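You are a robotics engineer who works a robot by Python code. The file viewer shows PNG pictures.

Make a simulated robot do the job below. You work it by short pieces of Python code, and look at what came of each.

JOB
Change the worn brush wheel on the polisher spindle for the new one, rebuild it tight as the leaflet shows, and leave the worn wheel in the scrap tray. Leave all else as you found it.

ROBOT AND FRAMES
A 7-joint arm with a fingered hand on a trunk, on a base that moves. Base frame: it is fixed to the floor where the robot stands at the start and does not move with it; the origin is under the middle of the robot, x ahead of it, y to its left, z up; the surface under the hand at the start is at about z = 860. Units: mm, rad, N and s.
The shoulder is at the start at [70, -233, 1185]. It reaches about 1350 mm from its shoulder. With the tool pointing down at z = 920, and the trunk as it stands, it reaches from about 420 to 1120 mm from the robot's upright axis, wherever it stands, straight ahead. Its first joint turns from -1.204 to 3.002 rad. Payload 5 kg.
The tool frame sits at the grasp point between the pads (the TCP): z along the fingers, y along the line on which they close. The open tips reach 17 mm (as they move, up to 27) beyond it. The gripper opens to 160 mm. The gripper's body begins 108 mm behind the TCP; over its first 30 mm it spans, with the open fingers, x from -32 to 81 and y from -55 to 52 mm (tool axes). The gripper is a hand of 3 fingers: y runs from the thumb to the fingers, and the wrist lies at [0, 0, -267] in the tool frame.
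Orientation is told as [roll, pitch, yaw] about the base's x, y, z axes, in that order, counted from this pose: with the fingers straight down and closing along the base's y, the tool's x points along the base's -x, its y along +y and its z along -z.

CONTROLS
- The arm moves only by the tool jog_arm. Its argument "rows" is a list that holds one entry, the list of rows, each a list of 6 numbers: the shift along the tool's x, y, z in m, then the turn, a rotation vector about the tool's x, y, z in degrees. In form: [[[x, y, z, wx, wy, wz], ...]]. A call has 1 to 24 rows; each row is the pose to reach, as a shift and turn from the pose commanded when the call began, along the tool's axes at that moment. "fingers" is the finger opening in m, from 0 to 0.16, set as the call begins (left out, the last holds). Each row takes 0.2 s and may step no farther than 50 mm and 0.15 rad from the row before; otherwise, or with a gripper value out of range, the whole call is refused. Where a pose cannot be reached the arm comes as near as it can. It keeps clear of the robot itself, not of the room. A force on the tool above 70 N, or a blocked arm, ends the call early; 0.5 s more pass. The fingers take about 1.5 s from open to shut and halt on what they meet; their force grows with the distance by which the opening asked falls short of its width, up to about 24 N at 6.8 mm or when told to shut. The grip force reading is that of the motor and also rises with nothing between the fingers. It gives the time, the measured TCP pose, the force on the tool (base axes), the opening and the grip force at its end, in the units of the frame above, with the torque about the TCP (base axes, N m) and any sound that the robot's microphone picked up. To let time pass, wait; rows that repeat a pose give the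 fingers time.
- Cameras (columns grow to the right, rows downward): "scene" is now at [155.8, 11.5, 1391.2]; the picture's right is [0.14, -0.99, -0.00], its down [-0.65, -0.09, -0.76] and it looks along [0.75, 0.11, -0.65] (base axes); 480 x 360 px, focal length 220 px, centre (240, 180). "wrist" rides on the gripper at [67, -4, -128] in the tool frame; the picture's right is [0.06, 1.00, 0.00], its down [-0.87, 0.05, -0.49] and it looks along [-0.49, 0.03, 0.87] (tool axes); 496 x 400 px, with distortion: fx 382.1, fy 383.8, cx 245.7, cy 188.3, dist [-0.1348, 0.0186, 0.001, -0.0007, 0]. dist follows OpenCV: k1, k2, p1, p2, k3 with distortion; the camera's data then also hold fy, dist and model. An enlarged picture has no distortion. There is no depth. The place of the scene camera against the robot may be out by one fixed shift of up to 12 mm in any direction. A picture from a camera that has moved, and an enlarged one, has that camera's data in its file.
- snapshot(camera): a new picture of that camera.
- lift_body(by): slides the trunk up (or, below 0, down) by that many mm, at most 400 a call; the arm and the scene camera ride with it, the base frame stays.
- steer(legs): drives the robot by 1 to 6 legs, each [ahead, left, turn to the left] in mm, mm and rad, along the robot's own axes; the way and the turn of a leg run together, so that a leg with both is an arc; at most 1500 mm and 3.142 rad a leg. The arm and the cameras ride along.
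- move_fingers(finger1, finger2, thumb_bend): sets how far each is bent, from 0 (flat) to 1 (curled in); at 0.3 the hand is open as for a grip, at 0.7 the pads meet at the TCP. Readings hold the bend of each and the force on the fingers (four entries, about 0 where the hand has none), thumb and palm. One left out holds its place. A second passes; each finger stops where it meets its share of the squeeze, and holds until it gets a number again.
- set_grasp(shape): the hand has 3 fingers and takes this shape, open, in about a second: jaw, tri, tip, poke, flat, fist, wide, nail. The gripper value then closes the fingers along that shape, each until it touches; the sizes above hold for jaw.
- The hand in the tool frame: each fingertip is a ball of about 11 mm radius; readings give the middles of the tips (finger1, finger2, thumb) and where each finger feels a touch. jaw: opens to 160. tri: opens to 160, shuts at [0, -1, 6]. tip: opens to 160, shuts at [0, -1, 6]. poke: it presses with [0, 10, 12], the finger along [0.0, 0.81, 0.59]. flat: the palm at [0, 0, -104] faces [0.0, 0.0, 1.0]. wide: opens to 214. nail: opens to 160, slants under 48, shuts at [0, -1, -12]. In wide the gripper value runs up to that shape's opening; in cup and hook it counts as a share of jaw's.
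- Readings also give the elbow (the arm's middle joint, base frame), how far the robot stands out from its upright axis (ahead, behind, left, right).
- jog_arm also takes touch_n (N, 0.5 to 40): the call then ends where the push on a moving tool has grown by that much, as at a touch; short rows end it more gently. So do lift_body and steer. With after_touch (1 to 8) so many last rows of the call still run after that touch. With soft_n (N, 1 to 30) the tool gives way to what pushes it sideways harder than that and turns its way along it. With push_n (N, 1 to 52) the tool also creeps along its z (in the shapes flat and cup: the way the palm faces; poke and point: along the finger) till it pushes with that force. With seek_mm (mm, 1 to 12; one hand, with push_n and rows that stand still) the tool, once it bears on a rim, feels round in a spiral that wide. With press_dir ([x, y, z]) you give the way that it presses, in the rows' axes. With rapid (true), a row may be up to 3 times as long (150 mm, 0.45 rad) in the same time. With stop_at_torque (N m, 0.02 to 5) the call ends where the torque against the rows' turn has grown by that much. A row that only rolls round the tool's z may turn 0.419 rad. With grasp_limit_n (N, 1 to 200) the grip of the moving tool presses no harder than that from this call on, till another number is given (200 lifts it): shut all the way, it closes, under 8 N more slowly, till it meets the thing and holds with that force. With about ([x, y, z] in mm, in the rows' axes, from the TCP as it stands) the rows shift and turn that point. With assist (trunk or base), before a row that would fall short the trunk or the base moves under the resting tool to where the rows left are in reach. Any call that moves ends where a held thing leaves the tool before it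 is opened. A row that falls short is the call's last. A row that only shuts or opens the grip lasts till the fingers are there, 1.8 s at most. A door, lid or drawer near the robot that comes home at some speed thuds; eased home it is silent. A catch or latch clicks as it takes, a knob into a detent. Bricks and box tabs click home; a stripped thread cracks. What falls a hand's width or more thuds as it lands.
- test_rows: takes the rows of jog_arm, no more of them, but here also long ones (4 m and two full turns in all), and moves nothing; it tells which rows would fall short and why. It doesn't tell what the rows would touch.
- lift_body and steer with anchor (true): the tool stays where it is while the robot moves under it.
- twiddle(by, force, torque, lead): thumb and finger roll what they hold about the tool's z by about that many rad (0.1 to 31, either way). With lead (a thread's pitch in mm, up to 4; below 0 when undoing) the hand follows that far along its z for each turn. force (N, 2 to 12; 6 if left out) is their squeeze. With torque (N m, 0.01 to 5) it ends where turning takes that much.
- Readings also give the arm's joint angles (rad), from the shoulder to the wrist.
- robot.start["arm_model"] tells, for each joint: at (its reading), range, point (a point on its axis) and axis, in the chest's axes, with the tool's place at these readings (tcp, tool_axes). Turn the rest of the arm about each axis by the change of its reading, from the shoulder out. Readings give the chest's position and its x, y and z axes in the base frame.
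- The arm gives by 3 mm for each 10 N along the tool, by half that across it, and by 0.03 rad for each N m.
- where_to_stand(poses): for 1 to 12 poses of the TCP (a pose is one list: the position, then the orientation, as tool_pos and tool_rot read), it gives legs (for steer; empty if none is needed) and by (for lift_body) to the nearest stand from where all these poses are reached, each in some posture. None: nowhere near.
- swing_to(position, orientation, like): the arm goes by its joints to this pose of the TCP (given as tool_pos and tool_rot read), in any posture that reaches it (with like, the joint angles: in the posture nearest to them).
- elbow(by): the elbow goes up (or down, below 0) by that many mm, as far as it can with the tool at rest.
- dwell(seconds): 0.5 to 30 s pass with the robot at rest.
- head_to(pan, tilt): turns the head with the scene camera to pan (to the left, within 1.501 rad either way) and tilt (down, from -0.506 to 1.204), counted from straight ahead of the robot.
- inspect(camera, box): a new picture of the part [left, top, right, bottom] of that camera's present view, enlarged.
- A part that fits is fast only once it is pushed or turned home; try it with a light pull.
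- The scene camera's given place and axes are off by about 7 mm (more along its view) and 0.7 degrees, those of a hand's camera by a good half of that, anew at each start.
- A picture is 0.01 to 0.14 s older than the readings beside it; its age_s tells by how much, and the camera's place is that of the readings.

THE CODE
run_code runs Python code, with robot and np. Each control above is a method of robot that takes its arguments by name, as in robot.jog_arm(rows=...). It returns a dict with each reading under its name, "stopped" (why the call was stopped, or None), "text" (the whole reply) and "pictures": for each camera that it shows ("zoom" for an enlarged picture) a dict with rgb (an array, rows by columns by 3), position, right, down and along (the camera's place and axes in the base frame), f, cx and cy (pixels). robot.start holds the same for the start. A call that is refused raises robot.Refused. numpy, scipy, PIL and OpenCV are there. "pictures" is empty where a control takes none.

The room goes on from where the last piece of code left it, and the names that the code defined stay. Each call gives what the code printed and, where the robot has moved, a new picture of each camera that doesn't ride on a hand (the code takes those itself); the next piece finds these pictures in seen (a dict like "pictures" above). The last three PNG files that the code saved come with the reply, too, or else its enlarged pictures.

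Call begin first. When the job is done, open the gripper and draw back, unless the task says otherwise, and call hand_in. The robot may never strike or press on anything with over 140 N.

Request:
begin()

```text
The code runs in /workdir/runs/start0.
t: 0.0
tool_pos: [793.8, 95.5, 1132.9]
tool_rot: [0.002, -0.001, 0.0]
force: [-0.3, 0.8, -0.2]
moment: [-0.02, 0.02, 0.02]
grip_width: 159.9
grip_force: 0.1
shape: jaw
bend: [0.3, 0.3, 0.3]
finger forces: [0.0, 0.0, 0.0, 0.0, 0.0, 0.0]
fingertips: [[14.6, 90.4, 7.1], [-16.1, 89.7, 6.8], [0.1, -92.3, 5.6]]
joint angles: [2.178, 0.112, -1.88, 1.396, -1.461, 0.628, 1.225]
elbow: [538.5, -260.8, 1493.7]
trunk travel left (down, up): [-575.0, 365.0]
robot x, y, heading: [0.6, -4.0, -0.004]
stands out: [857.0, 280.0, 280.0, 352.0]
chest position: [6.4, -1.3, 1184.4]
chest axes: [[1.0, 0.0, -0.0049], [0.0, 1.0, 0.0016], [0.0049, -0.0016, 1.0]]
head pan, tilt: [0.138, 0.707]
at 0 s; pictures: scene
```

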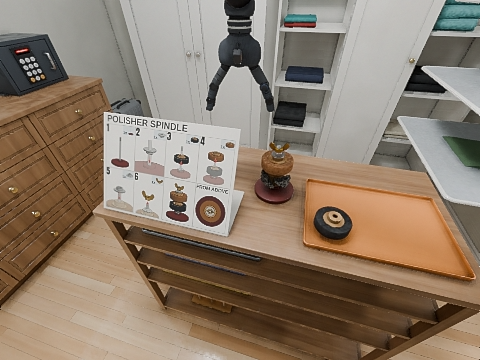

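```python
from PIL import Image
import json
def save(p,name,scale=1):
    im=Image.fromarray(np.asarray(p['rgb']).astype(np.uint8))
    if scale!=1: im=im.resize((int(im.width*scale),int(im.height*scale)),Image.LANCZOS)
    im.save(name)
r=robot.inspect(camera='scene',box=[95,105,250,240]); save(r['pictures']['zoom'],'a.png'); print(r['pictures']['zoom']['rgb'].shape, r['text'])
r=robot.inspect(camera='scene',box=[240,130,320,210]); save(r['pictures']['zoom'],'b.png')
r=robot.inspect(camera='scene',box=[295,170,480,290]); save(r['pictures']['zoom'],'c.png')
print({k:v for k,v in robot.start.items() if k not in('pictures','text')})
```

```text
(360, 480, 3) 2.67 times; it has an f, cx and cy of its own
{'stopped': None, 't': 0.0, 'tool_pos': [793.8, 95.5, 1132.9], 'tool_rot': [0.002, -0.001, 0.0], 'force': [-0.3, 0.8, -0.2], 'moment': [-0.02, 0.02, 0.02], 'grip_width': 159.9, 'grip_force': 0.1, 'shape': 'jaw', 'bend': [0.3, 0.3, 0.3], 'finger forces': [0.0, 0.0, 0.0, 0.0, 0.0, 0.0], 'fingertips': [[14.6, 90.4, 7.1], [-16.1, 89.7, 6.8], [0.1, -92.3, 5.6]], 'joint angles': [2.178, 0.112, -1.88, 1.396, -1.461, 0.628, 1.225], 'elbow': [538.5, -260.8, 1493.7], 'trunk travel left (down, up)': [-575.0, 365.0], 'robot x, y, heading': [0.6, -4.0, -0.004], 'stands out': [857.0, 280.0, 280.0, 352.0], 'chest position': [6.4, -1.3, 1184.4], 'chest axes': [[1.0, 0.0, -0.0049], [0.0, 1.0, 0.0016], [0.0049, -0.0016, 1.0]], 'head pan, tilt': [0.138, 0.707], 'arm_model': {'at': [2.178, 0.1124, -1.87989, 1.39696, -1.46049, 0.62832, 1.2247], 'range': [[-1.15192, 2.96706], [-0.40143, 2.56563], [-2.56563, 2.56563], [0.03491, 2.51327], [-1.46608, 1.46608], [-2.00713, 2.00713], [-3.00197, 3.00197]], 'point': [[64.2, -143.4, 1.1], [64.2, -231.3, 1.2], [201.2, -250.1, 97.5], [530.8, -258.2, 314.9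], [728.5, 118.7, 300.3], [781.3, 99.8, 224.6], [781.8, 99.6, 169.6]], 'axis': [[0.0, -1.0, 0.0016], [0.5746, -0.0013, -0.8184], [0.8132, -0.1113, 0.5712], [-0.5195, 0.3035, 0.7988], [0.7556, -0.2734, 0.5953], [0.3394, 0.9406, 0.0012], [0.0091, -0.0021, -1.0]], 'slides': [False, False, False, False, False, False, False], 'tcp': [783.7, 99.2, -42.1], 'tool_axes': [[-1.0, 0.0002, -0.0091], [0.0002, 1.0, -0.0021], [0.0091, -0.0021, -1.0]]}}
at 0 s; pictures: a.png, b.png, c.png
```

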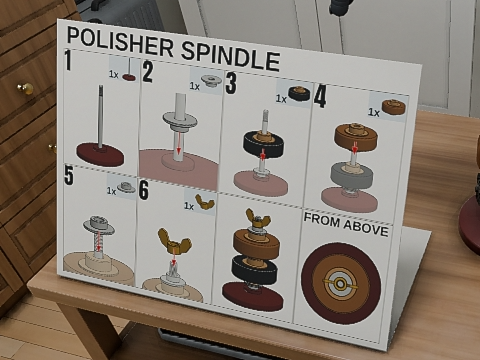

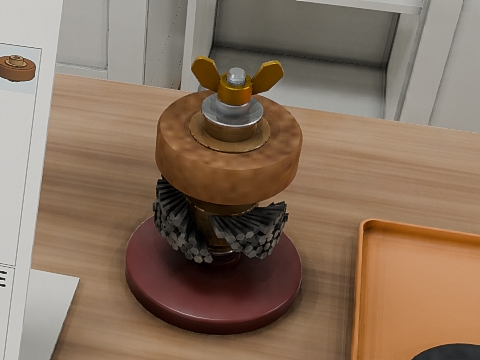

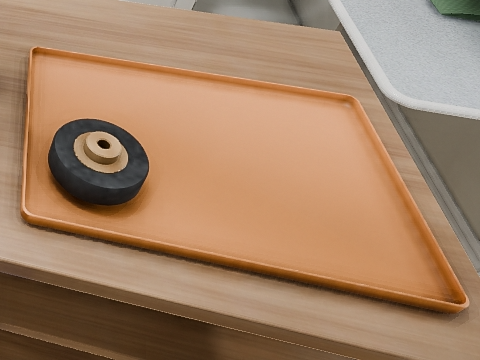

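```python
r=robot.inspect(camera='scene',box=[100,118,180,178]); save(r['pictures']['zoom'],'a.png',2)
r=robot.inspect(camera='scene',box=[162,125,242,185]); save(r['pictures']['zoom'],'b.png',2)
r=robot.inspect(camera='scene',box=[100,165,180,225]); save(r['pictures']['zoom'],'c.png',2)
```

```text
at 0 s; pictures: a.png, b.png, c.png
```

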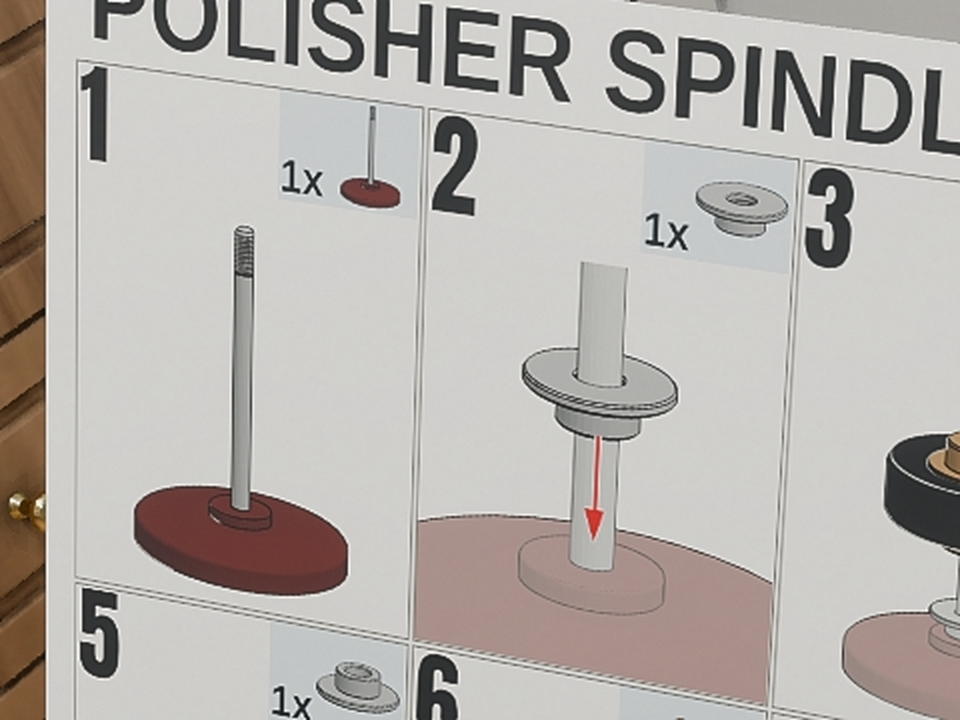

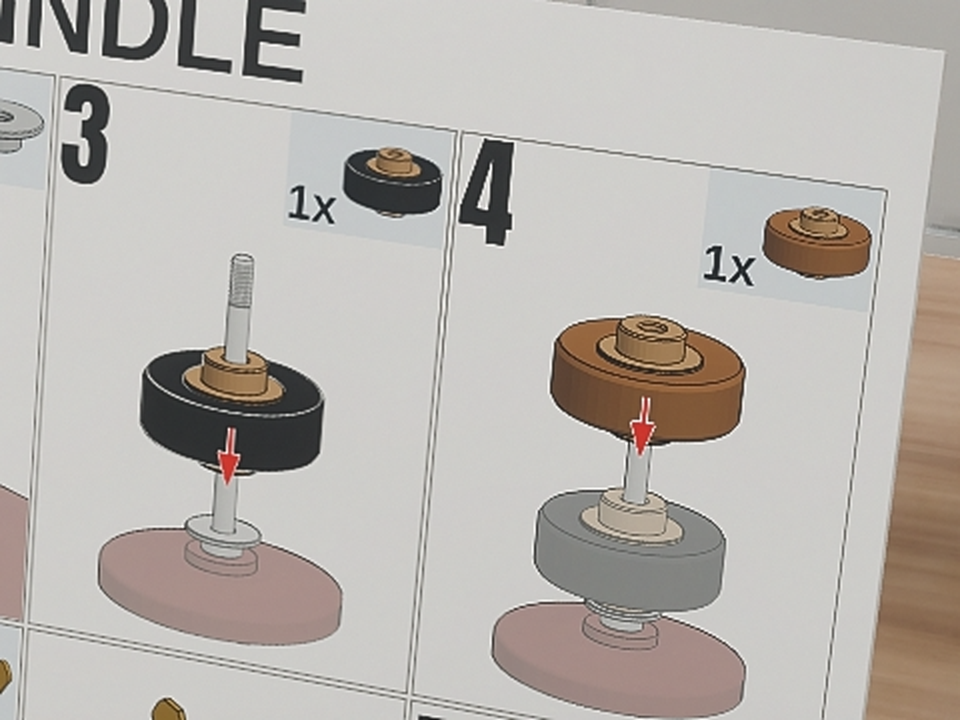

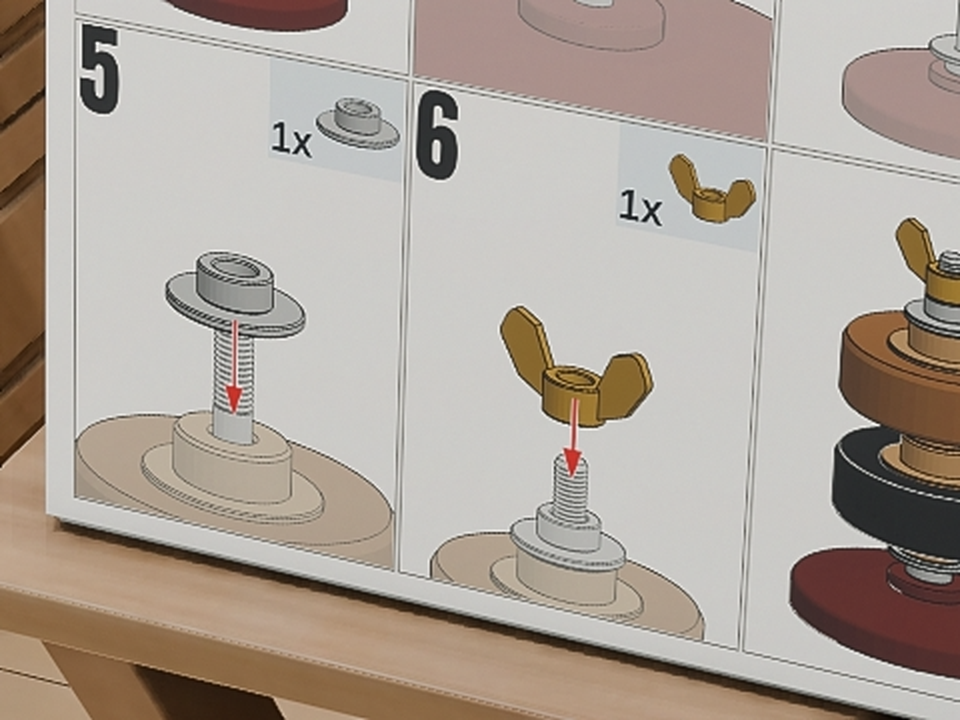

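```python
r=robot.inspect(camera='scene',box=[158,178,238,238]); save(r['pictures']['zoom'],'a.png',2)
r=robot.snapshot(camera='wrist'); save(r['pictures']['wrist'],'b.png',2)
print({k:v for k,v in r['pictures']['wrist'].items() if k!='rgb'})
r=robot.snapshot(camera='scene'); save(r['pictures']['scene'],'c.png',2)
print({k:v for k,v in r['pictures']['scene'].items() if k!='rgb'})
```

```text
{'position': array([ 727.1,   90.1, 1261.5]), 'right': array([-6.220e-02,  9.981e-01,  1.000e-04]), 'down': array([0.8698, 0.0541, 0.4904]), 'along': array([ 0.4895,  0.0306, -0.8714]), 'f': 382.1, 'cx': 245.7, 'cy': 188.3, 'fy': 383.8, 'dist': array([-0.1348,  0.0186,  0.001 , -0.0007,  0.    ]), 'model': 'radial', 'age_s': 0.043}
{'position': array([ 155.8,   11.5, 1391.2]), 'right': array([ 0.1376, -0.9905, -0.0022]), 'down': array([-0.6472, -0.0882, -0.7572]), 'along': array([ 0.7498,  0.1057, -0.6532]), 'f': 220.0, 'cx': 240.0, 'cy': 180.0, 'age_s': 0.054}
at 0 s; pictures: a.png, b.png, c.png
```

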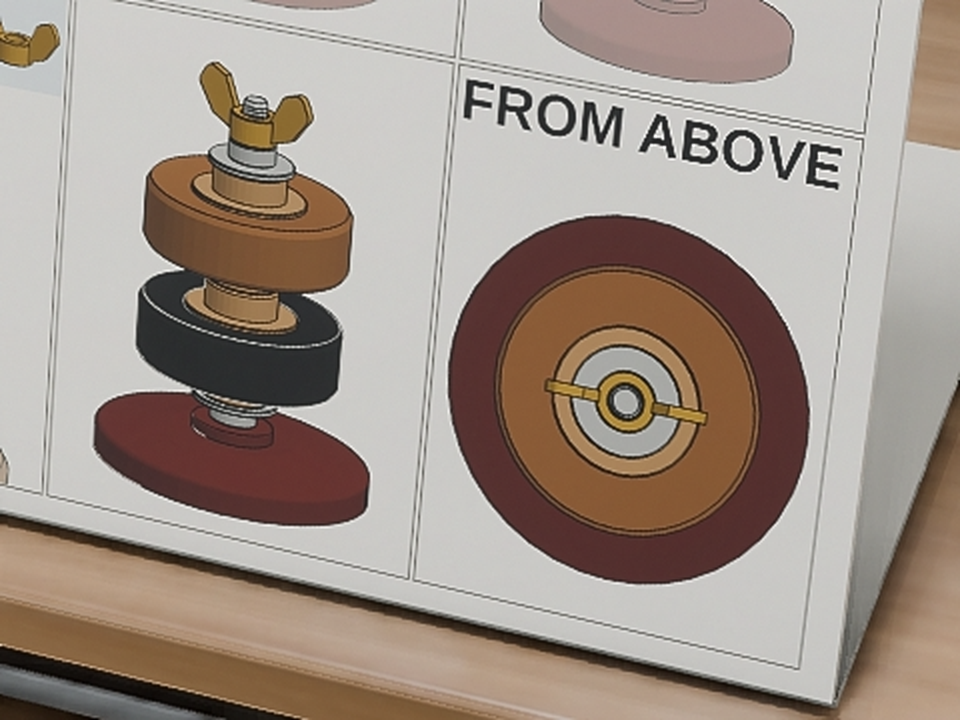

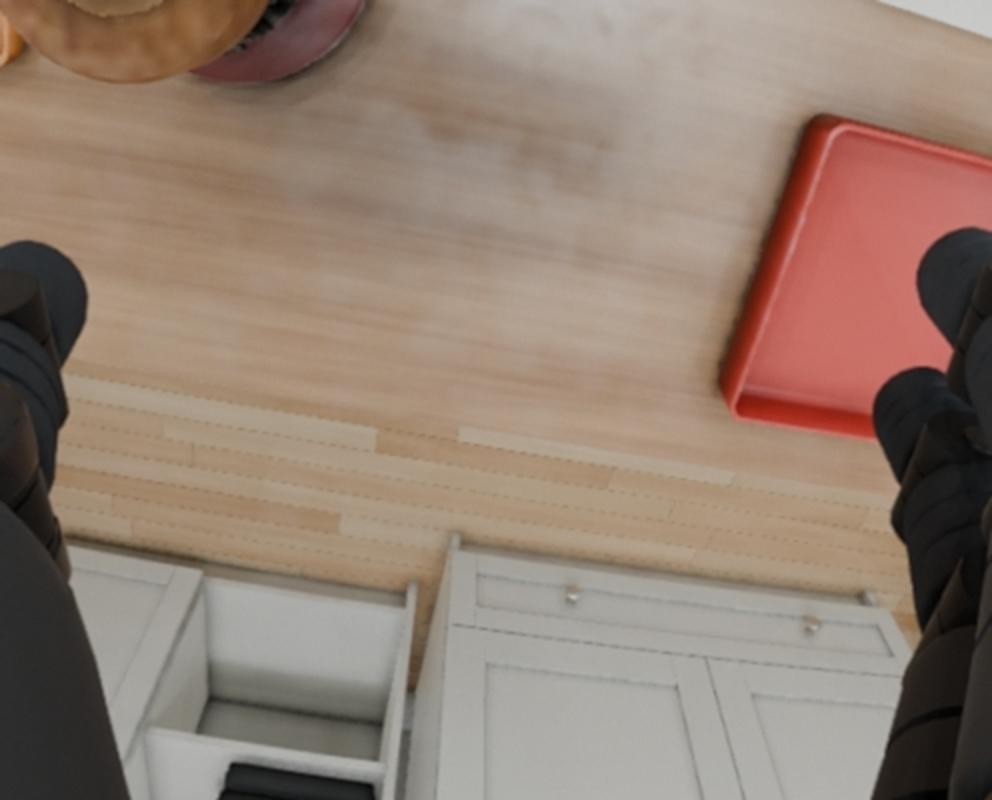

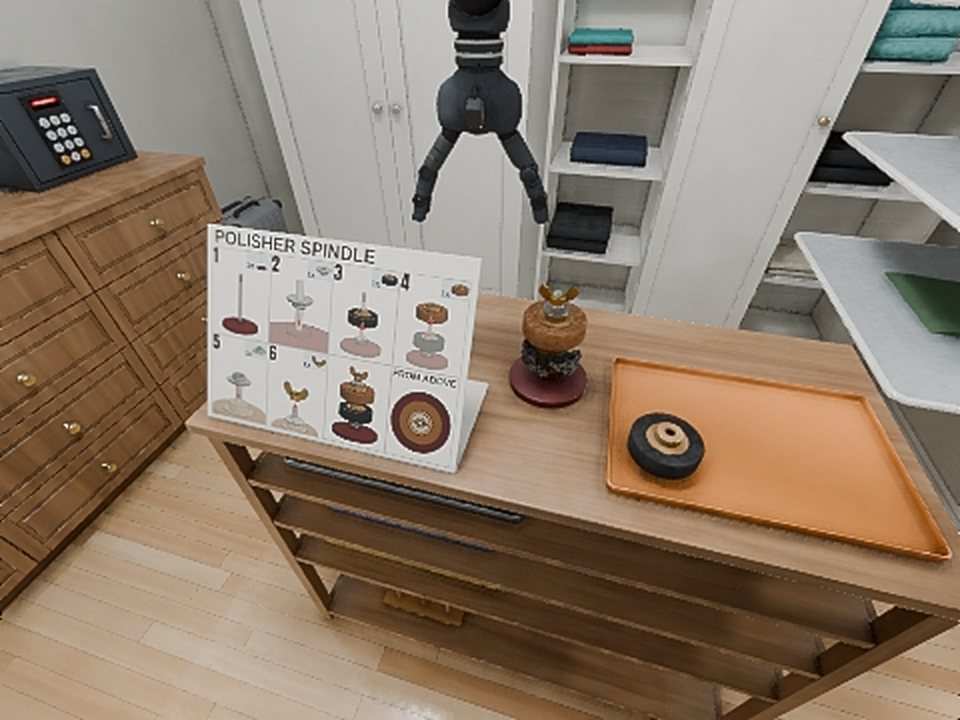

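```python
import cv2
from scipy.spatial.transform import Rotation as Rot
R0=np.diag([-1.,1,-1])
def rpy2R(rpy): return Rot.from_euler('xyz',rpy).as_matrix()@R0
def R2rpy(R): return Rot.from_matrix(R@R0).as_euler('xyz')
def ray(p,u,v):
    fx=p['f']; fy=p.get('fy',fx)
    if p.get('dist') is not None and np.any(p['dist']):
        K=np.array([[fx,0,p['cx']],[0,fy,p['cy']],[0,0,1.]])
        x,y=cv2.undistortPoints(np.array([[[u,v]]],float),K,np.array(p['dist'],float)).ravel()
    else: x,y=(u-p['cx'])/fx,(v-p['cy'])/fy
    d=np.array(p['right'])*x+np.array(p['down'])*y+np.array(p['along'])
    return np.array(p['position'],float),d/np.linalg.norm(d)
def onz(p,u,v,z):
    o,d=ray(p,u,v); return o+d*(z-o[2])/d[2]
def proj(p,P):
    P=np.atleast_2d(P)-np.array(p['position']); fx=p['f']; fy=p.get('fy',fx)
    z=P@np.array(p['along']); x=P@np.array(p['right'])/z; y=P@np.array(p['down'])/z
    if p.get('dist') is not None and np.any(p['dist']):
        k1,k2,p1,p2,k3=p['dist']; r2=x*x+y*y; s=1+k1*r2+k2*r2**2+k3*r2**3
        x,y=x*s+2*p1*x*y+p2*(r2+2*x*x), y*s+p1*(r2+2*y*y)+2*p2*x*y
    return np.stack([fx*x+p['cx'],fy*y+p['cy']],-1)
def tri(rays):
    A=np.zeros((3,3));b=np.zeros(3)
    for o,d in rays:
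        M=np.eye(3)-np.outer(d,d);A+=M;b+=M@o
    X=np.linalg.solve(A,b)
    return X,[float(np.linalg.norm(np.cross(X-o,d))) for o,d in rays]
np.set_printoptions(precision=2,suppress=True)
S0=r['pictures']['scene']
for n,(u,v,z) in dict(base=(274,190,872),new=(333,218,900),trayTL=(306,179,875),trayBL=(303,244,875),trayBR=(475,279,875),trayTR=(432,197,875),leafBR=(229,236,860),leafBL=(104,208,860),leafback=(244,191,860),tableFL=(93,211,860),tableBR=(426,172,860)).items():
    print(n,onz(S0,u,v,z))
for z in (1000,1020,1040): print(z,onz(S0,279.3,146.5,z))
for z in (1050,1080,1100): print(z,onz(S0,241,129,z),onz(S0,104,112,z))
```

```text
base [715.52 -27.28 872.  ]
new [ 591.47 -193.92  900.  ]
trayTL [ 785.97 -140.12  875.  ]
trayBL [ 510.68 -108.74  875.  ]
trayBR [ 469.54 -502.49  875.  ]
trayTR [ 748.85 -542.26  875.  ]
leafBR [518.91  94.88 860.  ]
leafBL [569.26 513.29 860.  ]
leafback [709.17  75.51 860.  ]
tableFL [552.69 540.37 860.  ]
tableBR [ 908.9  -605.19  860.  ]
1000 [ 790.2   -30.51 1000.  ]
1020 [ 757.76  -28.36 1020.  ]
1040 [ 725.33  -26.22 1040.  ]
1050 [ 798.99   98.39 1050.  ] [ 862.04  620.14 1050.  ]
1080 [ 742.44   90.75 1080.  ] [ 799.94  566.62 1080.  ]
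1100 [ 704.73   85.66 1100.  ] [ 758.54  530.95 1100.  ]
at 0 s; pictures: none, as the robot has not moved
```

```python
last=[robot.start]
def rec(r):
    if 'tool_pos' in r: last[0]=r
    return r
def pose():
    r=last[0]; return np.array(r['tool_pos'],float), rpy2R(r['tool_rot'])
def brief(r,extra=()):
    print({k:r.get(k) for k in ('stopped','t','tool_pos','tool_rot','force','moment','grip_width','grip_force')+tuple(extra)})
    for k in r:
        if 'sound' in k: print(k,r[k])
cmd=[None]
def mkrows(P0,Ra,P1,Rb,step=40,astep=0.12,n=None):
    d=Ra.T@(np.array(P1,float)-P0); w=Rot.from_matrix(Ra.T@Rb).as_rotvec()
    if n is None: n=int(max(1,np.ceil(np.linalg.norm(d)/step),np.ceil(np.linalg.norm(w)/astep)))
    return [list(d*(i+1)/n/1000)+list(np.degrees(w*(i+1)/n)) for i in range(n)]
def goto(P,R=None,step=40,astep=0.12,hold=0,quiet=False,**kw):
    for it in range(8):
        P0,Ra=pose()
        Rb=Ra if R is None else R
        rows=mkrows(P0,Ra,P,Rb,step,astep)
        more=len(rows)+hold>24
        if more: rows=rows[:min(24,len(rows)-1)]
        else: rows=rows+[rows[-1]]*hold
        r=rec(robot.jog_arm(rows=[[[float(x) for x in q] for q in rows]],**kw))
        if r['stopped'] or not more: break
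    if not quiet: brief(r)
    return r
def Rz(yaw,pitch=0,roll=0): return rpy2R([roll,pitch,yaw])
def snap(name=None,cam='wrist',scale=2):
    r=robot.snapshot(camera=cam); p=r['pictures'][cam]
    if name: save(p,name,scale)
    return p
def zoom(box,name=None,cam='wrist',scale=2):
    r=robot.inspect(camera=cam,box=[int(b) for b in box]); p=r['pictures']['zoom']
    if name: save(p,name,scale)
    return p
r=goto([794,95,1250],Rz(0))
print(r['text'])
r=goto([780,300,1250],Rz(0,0.35))
W1=snap('a.png')
print({k:v for k,v in W1.items() if k!='rgb'})
```

```text
{'stopped': None, 't': 1.8, 'tool_pos': [791.3, 97.6, 1251.7], 'tool_rot': [0.002, 0.001, 0.0], 'force': [0.0, -0.1, 0.0], 'moment': [-0.03, -0.03, 0.02], 'grip_width': 160.0, 'grip_force': 0.0}
t: 1.8
tool_pos: [791.3, 97.6, 1251.7]
tool_rot: [0.002, 0.001, 0.0]
force: [0.0, -0.1, 0.0]
moment: [-0.03, -0.03, 0.02]
grip_width: 160.0
grip_force: 0.0
shape: jaw
bend: [0.3, 0.3, 0.3]
finger forces: [0.0, 0.0, 0.0, 0.0, 0.0, 0.0]
fingertips: [[14.9, 90.2, 6.3], [-15.7, 89.7, 6.0], [0.1, -92.3, 5.6]]
joint angles: [2.459, -0.009, -2.189, 1.309, -1.269, 1.005, 1.183]
elbow: [441.7, -197.5, 1608.0]
joints allow a turn about the tool's z of: [1.92, -4.538]
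trunk travel left (down, up): [-575.0, 365.0]
robot x, y, heading: [0.6, -4.0, -0.004]
stands out: [854.0, 280.0, 280.0, 317.0]
chest position: [4.7, -1.7, 1184.2]
chest axes: [[1.0, 0.0, -0.0044], [0.0, 1.0, 0.0013], [0.0044, -0.0013, 1.0]]
head pan, tilt: [0.138, 0.707]
{'stopped': None, 't': 3.6, 'tool_pos': [790.8, 177.0, 1250.0], 'tool_rot': [-0.001, 0.139, -0.001], 'force': [0.5, -0.1, -0.5], 'moment': [0.03, 0.01, 0.05], 'grip_width': 160.0, 'grip_force': 0.1}
{'position': array([ 742. ,  172.2, 1385.8]), 'right': array([-0.06,  1.  ,  0.01]), 'down': array([0.93, 0.06, 0.37]), 'along': array([ 0.37,  0.03, -0.93]), 'f': 382.1, 'cx': 245.7, 'cy': 188.3, 'fy': 383.8, 'dist': array([-0.13,  0.02,  0.  , -0.  ,  0.  ]), 'model': 'radial', 'age_s': 0.05}
at 4 s; pictures: scene, a.png
```

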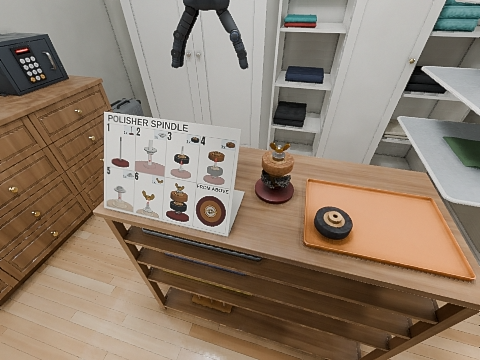

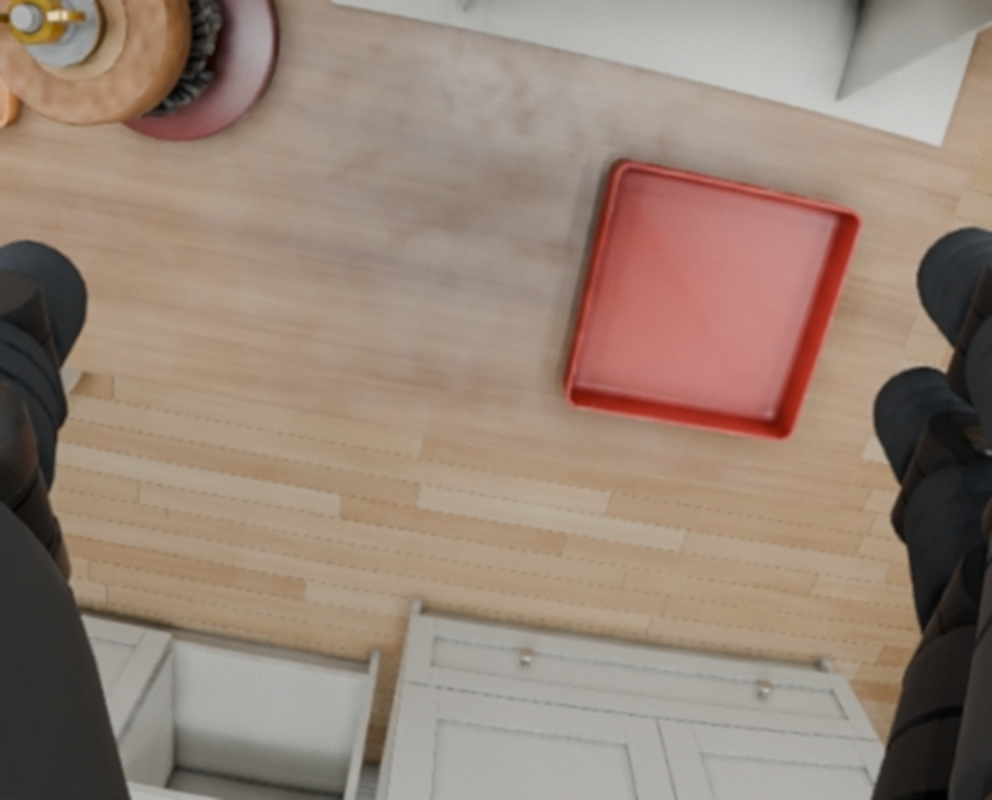

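```python
print(r['text']); print(r.keys())
for n,(u,v) in dict(a=(617/2,158/2),b=(862/2,212/2),c=(790/2,440/2),d=(565/2,403/2)).items(): print(n,onz(W1,u,v,890))
print(tri([ray(S0,279.3,146.5),ray(W1,25/2,16/2)]))
```

```text
t: 3.6
tool_pos: [790.8, 177.0, 1250.0]
tool_rot: [-0.001, 0.139, -0.001]
force: [0.5, -0.1, -0.5]
moment: [0.03, 0.01, 0.05]
grip_width: 160.0
grip_force: 0.1
shape: jaw
bend: [0.3, 0.3, 0.3]
finger forces: [0.0, 0.1, 0.0, 0.1, 0.1, 0.0]
fingertips: [[14.9, 90.2, 6.3], [-15.7, 89.7, 6.0], [0.1, -92.3, 5.6]]
joint angles: [2.454, -0.255, -2.405, 1.066, -1.25, 1.363, 1.08]
elbow: [433.0, -65.8, 1583.4]
out of reach, approached as far as the arm can: row 3 (row 3: the arm would meet the robot's body; short by 19.0 mm and 0.035 rad)
joints allow a turn about the tool's z of: [0.349, -4.712]
trunk travel left (down, up): [-575.0, 365.0]
robot x, y, heading: [0.6, -4.0, -0.004]
stands out: [888.0, 280.0, 287.0, 318.0]
chest position: [5.1, -0.7, 1185.5]
chest axes: [[1.0, 0.0001, -0.0045], [-0.0001, 1.0, 0.0005], [0.0045, -0.0005, 1.0]]
head pan, tilt: [0.138, 0.707]
dict_keys(['stopped', 'text', 't', 'tool_pos', 'tool_rot', 'force', 'moment', 'grip_width', 'grip_force', 'shape', 'bend', 'finger forces', 'fingertips', 'joint angles', 'elbow', 'out of reach, approached as far as the arm can', "joints allow a turn about the tool's z of", 'trunk travel left (down, up)', 'robot x, y, heading', 'stands out', 'chest position', 'chest axes', 'head pan, tilt', 'pictures'])
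a [783.21 258.49 890.  ]
b [803.78 428.66 890.  ]
c [973.43 411.79 890.  ]
d [953.51 241.28 890.  ]
(array([ 719.97,  -27.52, 1044.58]), [2.0137232696120138, 2.013723269612127])
at 4 s; pictures: none, as the robot has not moved
```

```python
def brief(r,extra=()):
    skip={'text','pictures','shape','bend','finger forces','fingertips','elbow','trunk travel left (down, up)','robot x, y, heading','stands out','chest position','chest axes','head pan, tilt'}
    print({k:v for k,v in r.items() if (k not in skip or k in extra) and not (k=='stopped' and v is None)})
goto([790,60,1250],Rz(0))
r=rec(robot.lift_body(by=220)); brief(r)
goto([720,-27,1200],Rz(0))
W2=snap('a.png')
```

```text
{'t': 4.7, 'tool_pos': [790.8, 62.7, 1250.0], 'tool_rot': [0.0, 0.0, 0.002], 'force': [0.0, 1.1, -0.3], 'moment': [0.0, 0.02, 0.01], 'grip_width': 160.0, 'grip_force': 0.0, 'joint angles': [2.487, 0.037, -2.231, 1.372, -1.216, 1.005, 1.197], "joints allow a turn about the tool's z of": [1.92, -4.538]}
{'t': 7.9, 'tool_pos': [791.8, 60.4, 1470.5], 'tool_rot': [-0.002, 0.0, 0.0], 'force': [0.2, 0.4, -0.5], 'moment': [0.01, -0.02, -0.02], 'grip_width': 160.0, 'grip_force': 0.1, 'joint angles': [2.492, 0.037, -2.236, 1.375, -1.21, 1.009, 1.203]}
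{'t': 10.5, 'tool_pos': [719.8, -24.4, 1197.9], 'tool_rot': [-0.002, 0.0, 0.0], 'force': [-0.4, -0.1, 0.6], 'moment': [-0.01, -0.01, -0.01], 'grip_width': 160.0, 'grip_force': 0.1, 'joint angles': [2.246, 0.298, -2.185, 1.878, -1.018, 0.497, 1.517], "joints allow a turn about the tool's z of": [1.571, -4.538]}
at 11 s; pictures: scene, a.png
```

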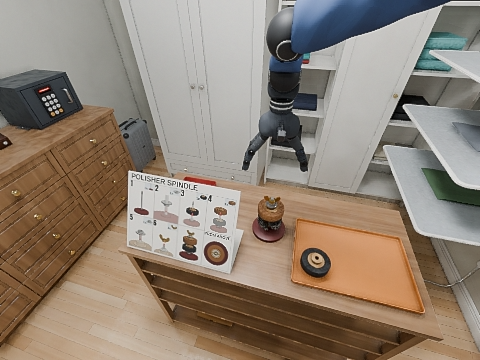

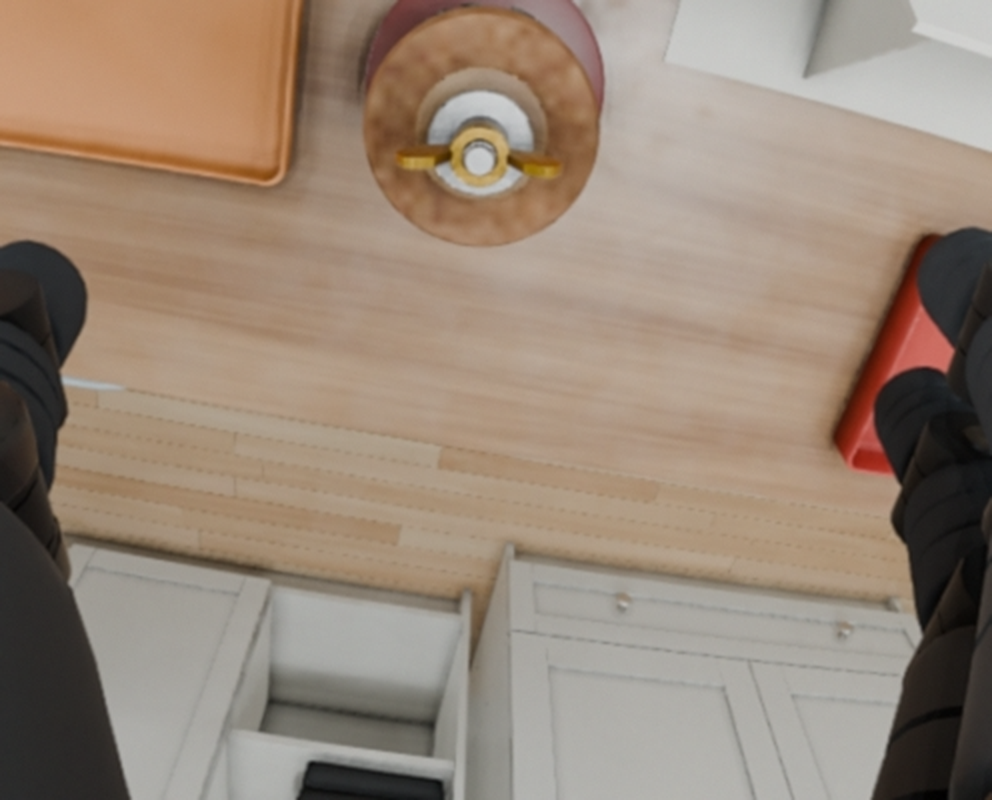

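```python
views=[]
SP=np.array([720,-27.5,1044.])
def view(P,half=50,name=None,store=True):
    p=snap()
    u,v=proj(p,P)[0]
    hw=half; hh=half*400/496
    u=np.clip(u,hw,496-hw); v=np.clip(v,hh,400-hh)
    z=zoom([u-hw,v-hh,u+hw,v+hh],name)
    z=dict(z); z['tcp'],z['R']=pose(); z['full']=p
    if store: views.append(z)
    return z
def sheet(zs,name,cols=3,scale=1):
    ims=[Image.fromarray(np.asarray(z['rgb'] if isinstance(z,dict) else z).astype(np.uint8)) for z in zs]
    w,h=ims[0].size; rows=(len(ims)+cols-1)//cols
    S=Image.new('RGB',(w*cols,h*rows))
    for i,im in enumerate(ims): S.paste(im,((i%cols)*w,(i//cols)*h))
    if scale!=1: S=S.resize((int(S.width*scale),int(S.height*scale)),Image.LANCZOS)
    S.save(name)
z=view(SP); print({k:v for k,v in z.items() if k not in('rgb','full')}, z['rgb'].shape)
goto([720,-27,1110],Rz(0)); view(SP)
goto([720,-27,1110],Rz(0.8)); view(SP)
goto([720,-27,1110],Rz(1.57)); view(SP)
goto([720,-27,1110],Rz(-0.8)); view(SP)
goto([720,-27,1110],Rz(-1.4)); view(SP)
sheet(views,'a.png')
```

```text
{'position': array([ 652.4,  -28.9, 1325.4]), 'right': array([-0.06,  1.  , -0.  ]), 'down': array([0.87, 0.06, 0.49]), 'along': array([ 0.49,  0.03, -0.87]), 'f': 1813.1, 'cx': 265.7, 'cy': 718.1, 'age_s': 0.045, 'tcp': array([ 719.8,  -24.4, 1197.9]), 'R': array([[-1.,  0.,  0.],
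       [ 0.,  1., -0.],
       [ 0., -0., -1.]])} (394, 496, 3)
{'t': 11.8, 'tool_pos': [719.6, -27.4, 1111.9], 'tool_rot': [0.005, 0.005, 0.002], 'force': [0.3, 0.8, 0.0], 'moment': [-0.01, 0.01, 0.0], 'grip_width': 160.0, 'grip_force': 0.0, 'joint angles': [2.138, 0.295, -2.224, 1.888, -0.962, 0.377, 1.531], "joints allow a turn about the tool's z of": [1.571, -4.538]}
{'t': 13.6, 'tool_pos': [718.8, -27.3, 1110.4], 'tool_rot': [0.002, 0.0, 0.802], 'force': [-0.3, 0.6, -0.5], 'moment': [0.02, 0.02, -0.01], 'grip_width': 160.0, 'grip_force': 0.0, 'joint angles': [2.133, 0.3, -2.21, 1.894, -0.979, 0.367, 0.73], "joints allow a turn about the tool's z of": [2.269, -3.84]}
{'t': 15.4, 'tool_pos': [720.5, -27.4, 1108.9], 'tool_rot': [-0.003, 0.003, 1.568], 'force': [-0.7, -0.4, -0.1], 'moment': [0.0, 0.01, 0.01], 'grip_width': 160.0, 'grip_force': 0.0, 'joint angles': [2.145, 0.284, -2.234, 1.892, -0.955, 0.37, -0.028], "joints allow a turn about the tool's z of": [3.142, -2.967]}
{'t': 19.8, 'tool_pos': [719.3, -26.2, 1110.9], 'tool_rot': [-0.002, -0.002, -0.804], 'force': [0.5, -0.4, -1.1], 'moment': [-0.02, -0.04, 0.03], 'grip_width': 160.0, 'grip_force': 0.0, 'joint angles': [1.981, 0.37, -1.99, 1.866, -1.215, 0.288, 2.269], "joints allow a turn about the tool's z of": [0.698, -5.411]}
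{'t': 21.1, 'tool_pos': [719.0, -26.8, 1109.2], 'tool_rot': [-0.001, 0.002, -1.397], 'force': [-0.7, 0.2, -0.1], 'moment': [0.02, -0.01, 0.03], 'grip_width': 160.0, 'grip_force': 0.0, 'joint angles': [1.939, 0.389, -1.937, 1.862, -1.262, 0.26, 2.848], "joints allow a turn about the tool's z of": [0.175, -5.934]}
at 21 s; pictures: scene, a.png
```

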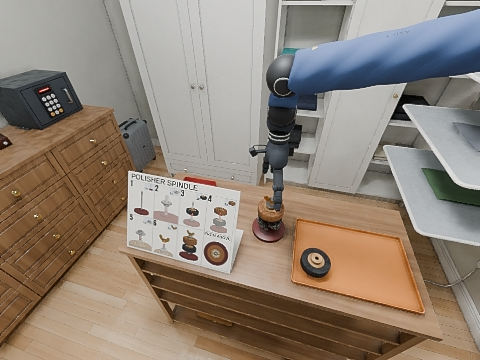

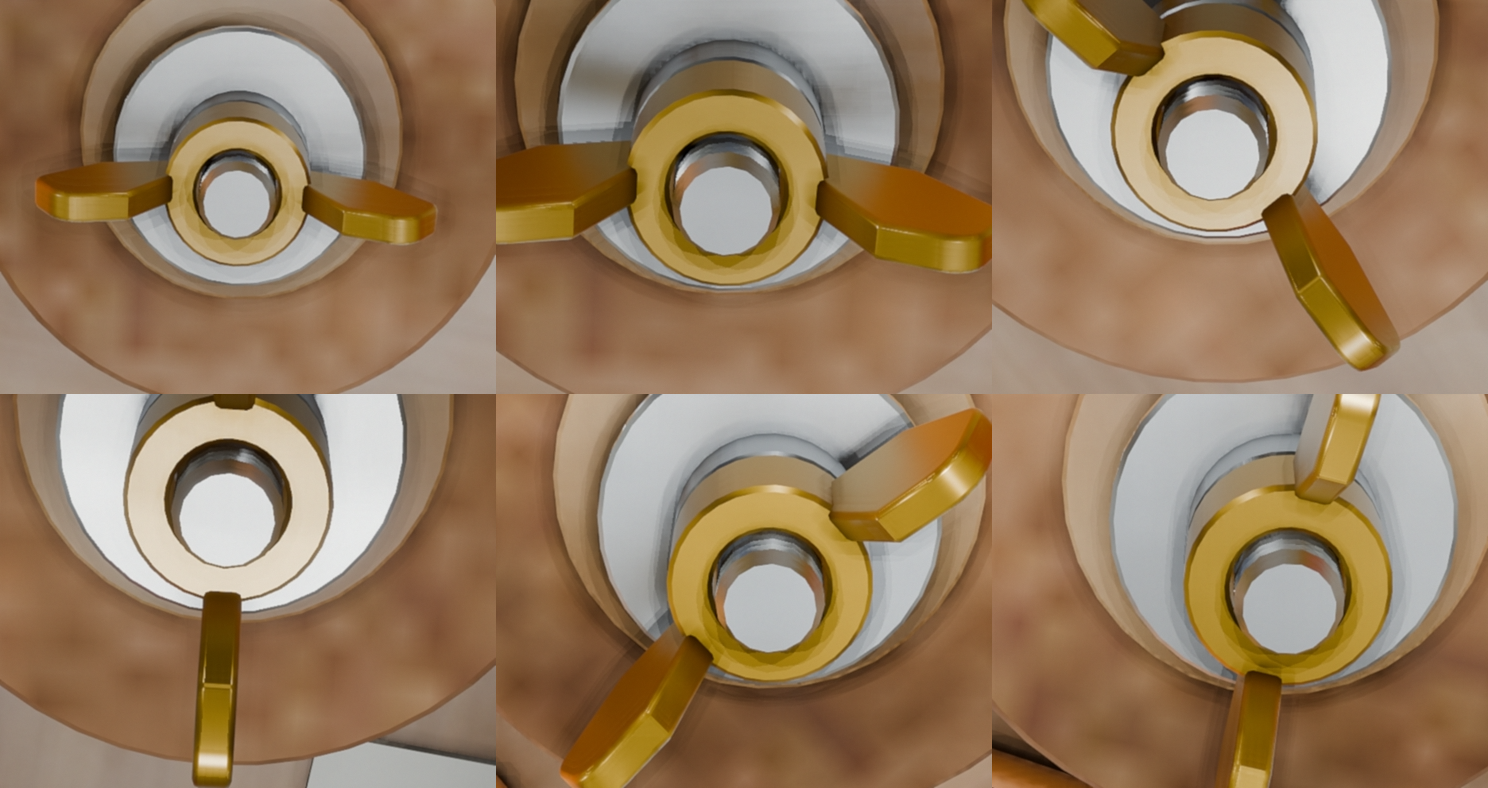

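```python
from scipy.optimize import least_squares
obs=[(238,202),(232,211),(222,154),(227,126),(273,214),(298,214)]
X,e=tri([ray(z,*o) for z,o in zip(views,obs)]); print(X,np.array(e))
for z in views:
    C=np.stack([z['right'],z['down'],z['along']],1)
    print(z['R'].T@(z['position']-z['tcp']), np.round((z['R'].T@C).ravel(),4).tolist())
def corr(z,h):
    q=dict(z); R=z['R']; dR=R@Rot.from_rotvec(h[3:6]).as_matrix()@R.T
    q['position']=np.array(z['position'])+R@h[:3]
    for k in('right','down','along'): q[k]=dR@np.array(z[k])
    return q
def res(x):
    out=[]
    for z,o in zip(views,obs):
        oo,d=ray(corr(z,x[3:]),*o); out+=list(np.cross(x[:3]-oo,d)/0.5)
    return np.r_[out,x[3:6]/3,x[6:9]/0.006]
s=least_squares(res,np.r_[X,np.zeros(6)]); print(s.x[:6],s.x[6:]*1000, res(s.x)*0.5)
print(np.sqrt(np.diag(np.linalg.inv(s.jac.T@s.jac))))
```

```text
[ 724.47  -30.39 1031.09] [1.82 1.44 2.44 2.01 1.83 2.73]
[  67.4    -4.75 -127.49] [0.0625, -0.87, -0.4892, 0.998, 0.054, 0.0313, -0.0007, -0.4902, 0.8716]
[  66.64   -4.14 -125.99] [0.06, -0.8688, -0.4913, 0.9982, 0.0522, 0.0296, -0.0001, -0.4922, 0.8705]
[  68.87   -3.06 -126.61] [0.0624, -0.8694, -0.49, 0.9981, 0.0548, 0.0297, 0.0011, -0.491, 0.8713]
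[  67.57   -3.27 -127.39] [0.0607, -0.8686, -0.4918, 0.9981, 0.0534, 0.0288, 0.0013, -0.4926, 0.8702]
[  67.57   -3.64 -128.33] [0.0604, -0.8701, -0.4893, 0.9983, 0.053, 0.029, 0.0008, -0.4902, 0.8716]
[  65.26   -4.35 -127.37] [0.0616, -0.8683, -0.4921, 0.9982, 0.0542, 0.0293, 0.0012, -0.493, 0.8701]
[ 724.57  -31.71 1039.92   -1.98   -1.46    0.13] [ 2.96 -4.91  0.34] [ 0.11  0.27  0.02 -0.02 -1.03 -0.02 -0.12  1.05  0.22  0.   -0.66 -0.2
  0.49  0.16  0.09 -0.51  0.19 -0.12 -0.33 -0.24  0.02  0.25 -0.41  0.03]
[0.28 0.29 5.69 2.17 0.98 3.   0.   0.   0.01]
at 21 s; pictures: none, as the robot has not moved
```

```python
goto([724,-31,1110],Rz(0))
SP=np.array([724.5,-31.5,1040.])
zs=[]
for i in range(6):
    r=rec(robot.jog_arm(rows=[[[0,0,0.002,0,0,0],[0,0,0,0,0,0]]]))
    z=zoom([195,75,295,155]); z=dict(z); z['tcp'],z['R']=pose(); zs.append(z)
    g=cv2.cvtColor(z['rgb'],cv2.COLOR_RGB2GRAY).astype(np.float32)
    if i==0: g0=g
    print(r['tool_pos'],r['tool_rot'],z['position'],np.round(z['along'],4).tolist(),proj(z,SP)[0],np.round(cv2.phaseCorrelate(g0,g)[0],2),r['chest position'],r['joint angles'])
sheet(zs,'a.png')
```

```text
{'t': 24.0, 'tool_pos': [723.9, -33.3, 1111.3], 'tool_rot': [-0.001, 0.003, 0.002], 'force': [0.2, 0.2, 1.0], 'moment': [0.0, 0.04, 0.01], 'grip_width': 160.0, 'grip_force': 0.0, 'joint angles': [2.033, 0.36, -2.072, 1.868, -1.136, 0.318, 1.468], "joints allow a turn about the tool's z of": [1.571, -4.538]}
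[724.5, -33.7, 1111.6] [0.0, 0.002, -0.003] [ 656.7  -37.8 1239.4] [0.4895, 0.0325, -0.8714] [265.44 210.64] [0. 0.] [6.0, -4.8, 1406.0] [2.033, 0.36, -2.07, 1.868, -1.136, 0.318, 1.471]
[724.6, -32.7, 1109.3] [-0.002, 0.002, -0.003] [ 657.8  -37.8 1237.6] [0.4882, 0.0293, -0.8723] [272.19 210.  ] [-4.66  3.13] [6.1, -4.6, 1406.0] [2.032, 0.358, -2.07, 1.868, -1.136, 0.316, 1.471]
[725.2, -32.8, 1111.0] [0.0, 0.002, -0.003] [ 656.8  -37.1 1238.2] [0.4896, 0.0304, -0.8715] [263.31 213.19] [0.46 0.96] [6.1, -4.6, 1406.0] [2.032, 0.36, -2.07, 1.868, -1.138, 0.316, 1.47]
[726.4, -32.3, 1111.1] [-0.002, 0.002, -0.003] [ 658.7  -37.  1236.6] [0.4886, 0.0309, -0.872] [262.7  203.57] [ 0.57 -0.14] [6.0, -4.6, 1406.0] [2.03, 0.358, -2.07, 1.864, -1.138, 0.316, 1.468]
[724.4, -33.3, 1111.2] [0.0, 0.002, -0.003] [ 658.1  -38.7 1238.2] [0.4887, 0.0305, -0.8719] [278.03 204.54] [ 5.9  -1.49] [6.0, -4.7, 1406.0] [2.032, 0.361, -2.068, 1.868, -1.14, 0.316, 1.468]
[724.6, -33.2, 1110.7] [0.0, 0.002, -0.003] [ 657.7  -37.8 1238. ] [0.49, 0.0323, -0.8711] [266.57 204.99] [ 5.88 -0.97] [6.0, -4.7, 1406.0] [2.03, 0.361, -2.068, 1.866, -1.14, 0.316, 1.468]
at 29 s; pictures: scene, a.png
```

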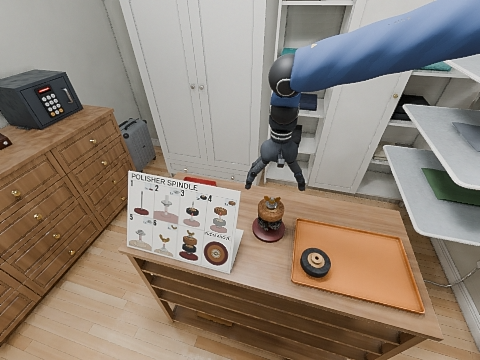

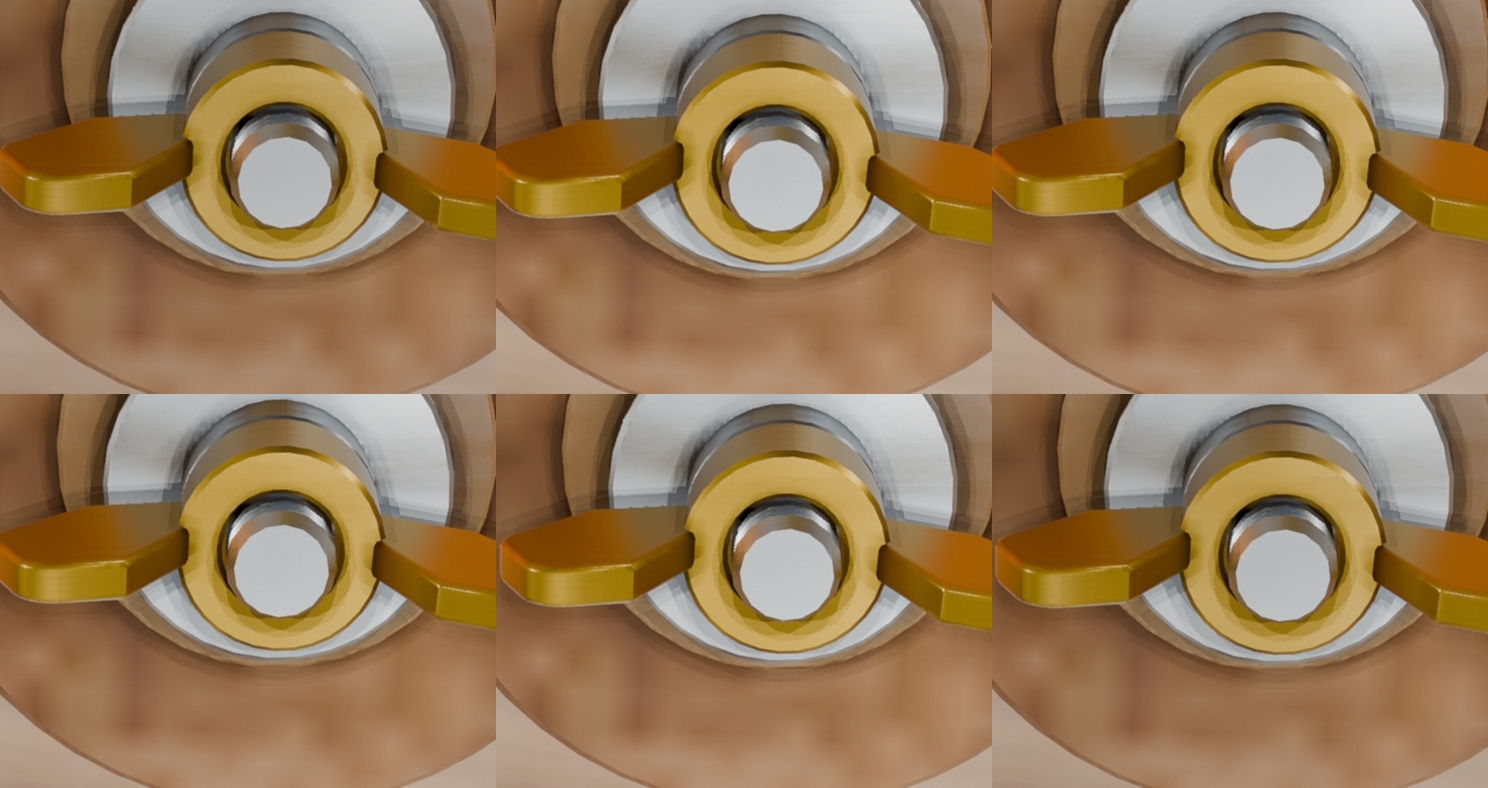

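```python
CP=[np.mean([z['tcp'] for z in zs],0)*0.5+0.5*np.mean([z['position']-z['R']@np.array([67.3,-3.9,-127.3]) for z in zs],0), Rz(-0.002,0.002,-0.0005)]
print(CP[0])
def short(r): return any(('out of reach' in k) for k in r)
def goto(P,R=None,step=40,astep=0.12,hold=0,quiet=False,**kw):
    P=np.array(P,float)
    for it in range(10):
        P0,Ra=CP
        Rb=Ra if R is None else R
        rows=mkrows(P0,Ra,P,Rb,step,astep)
        more=len(rows)+hold>24
        if more: rows=rows[:min(24,len(rows)-1)]
        else: rows=rows+[rows[-1]]*hold
        r=rec(robot.jog_arm(rows=[[[float(x) for x in q] for q in rows]],**kw))
        if r['stopped'] or short(r) or 'push_n' in kw or 'soft_n' in kw:
            CP[0],CP[1]=pose(); break
        q=np.array(rows[-1]); CP[0]=P0+Ra@q[:3]*1000; CP[1]=Ra@Rot.from_rotvec(np.radians(q[3:])).as_matrix()
        if not more: break
    if not quiet: brief(r); print('   cmd',CP[0],'meas-cmd',pose()[0]-CP[0],Rot.from_matrix(pose()[1]@CP[1].T).as_rotvec()*1000)
    return r
def test(P,R):
    rows=mkrows(CP[0],CP[1],P,R,step=60,astep=0.2)[:24]
    r=robot.test_rows(rows=[[[float(x) for x in q] for q in rows]]); print(r['text'])
goto([680,-80,1130],Rz(0.3))
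test([613,-92,1040],Rz(0.5,-0.7))
```

```text
[ 724.82  -33.54 1110.69]
{'t': 29.6, 'tool_pos': [678.6, -76.3, 1129.2], 'tool_rot': [-0.001, -0.005, 0.301], 'force': [0.6, -0.3, -0.5], 'moment': [0.01, -0.01, -0.01], 'grip_width': 160.0, 'grip_force': 0.0, 'joint angles': [2.101, 0.447, -2.093, 2.014, -1.124, 0.305, 1.213], "joints allow a turn about the tool's z of": [1.745, -4.363]}
   cmd [ 680.  -80. 1130.] meas-cmd [-1.4  3.7 -0.8] [ 0.52 -5.07  1.  ]
every row is in reach
fingertips at the last pose, as now bent (base frame): [[563.0, -15.0, 1025.0], [583.0, -4.0, 1045.0], [660.0, -170.0, 1036.0]]
at 30 s; pictures: scene
```

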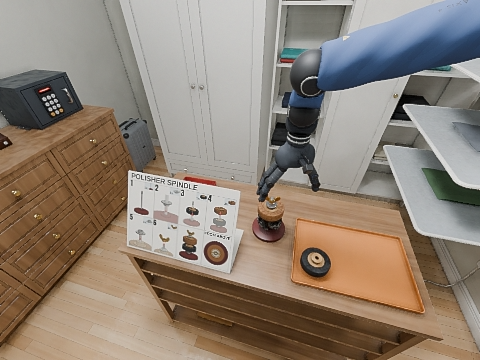

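```python
goto([613,-92,1130],Rz(0.5,-0.35),hold=1)
goto([613,-92,1030],Rz(0.5,-0.7),hold=2)
V1=snap('a.png')
Z1=view([724.5,-31.5,1010],half=75,name='b.png',store=False)
Z2=view([724.5,-31.5,915],half=110,name='c.png',store=False)
```

```text
{'t': 31.2, 'tool_pos': [614.6, -90.6, 1128.5], 'tool_rot': [0.003, -0.353, 0.501], 'force': [0.5, 0.1, 0.1], 'moment': [0.0, 0.0, 0.02], 'grip_width': 160.0, 'grip_force': 0.1, 'joint angles': [2.131, 0.627, -2.084, 2.377, -1.004, -0.134, 1.18], "joints allow a turn about the tool's z of": [1.745, -4.189]}
   cmd [ 613.  -92. 1130.] meas-cmd [ 1.6  1.4 -1.5] [ 3.91 -1.28  2.03]
{'t': 32.4, 'tool_pos': [614.7, -92.3, 1032.2], 'tool_rot': [-0.009, -0.702, 0.504], 'force': [0.4, -0.4, 0.1], 'mean force': [0.49, 0.62, -0.02], 'moment': [-0.03, 0.0, -0.07], 'grip_width': 160.0, 'grip_force': 0.1, 'joint angles': [1.864, 0.737, -2.197, 2.475, -0.733, -0.803, 0.925], "joints allow a turn about the tool's z of": [2.094, -3.84]}
   cmd [ 613.  -92. 1030.] meas-cmd [ 1.7 -0.3  2.2] [-5.07 -5.06 -1.8 ]
at 32 s; pictures: scene, a.png, b.png, c.png
```

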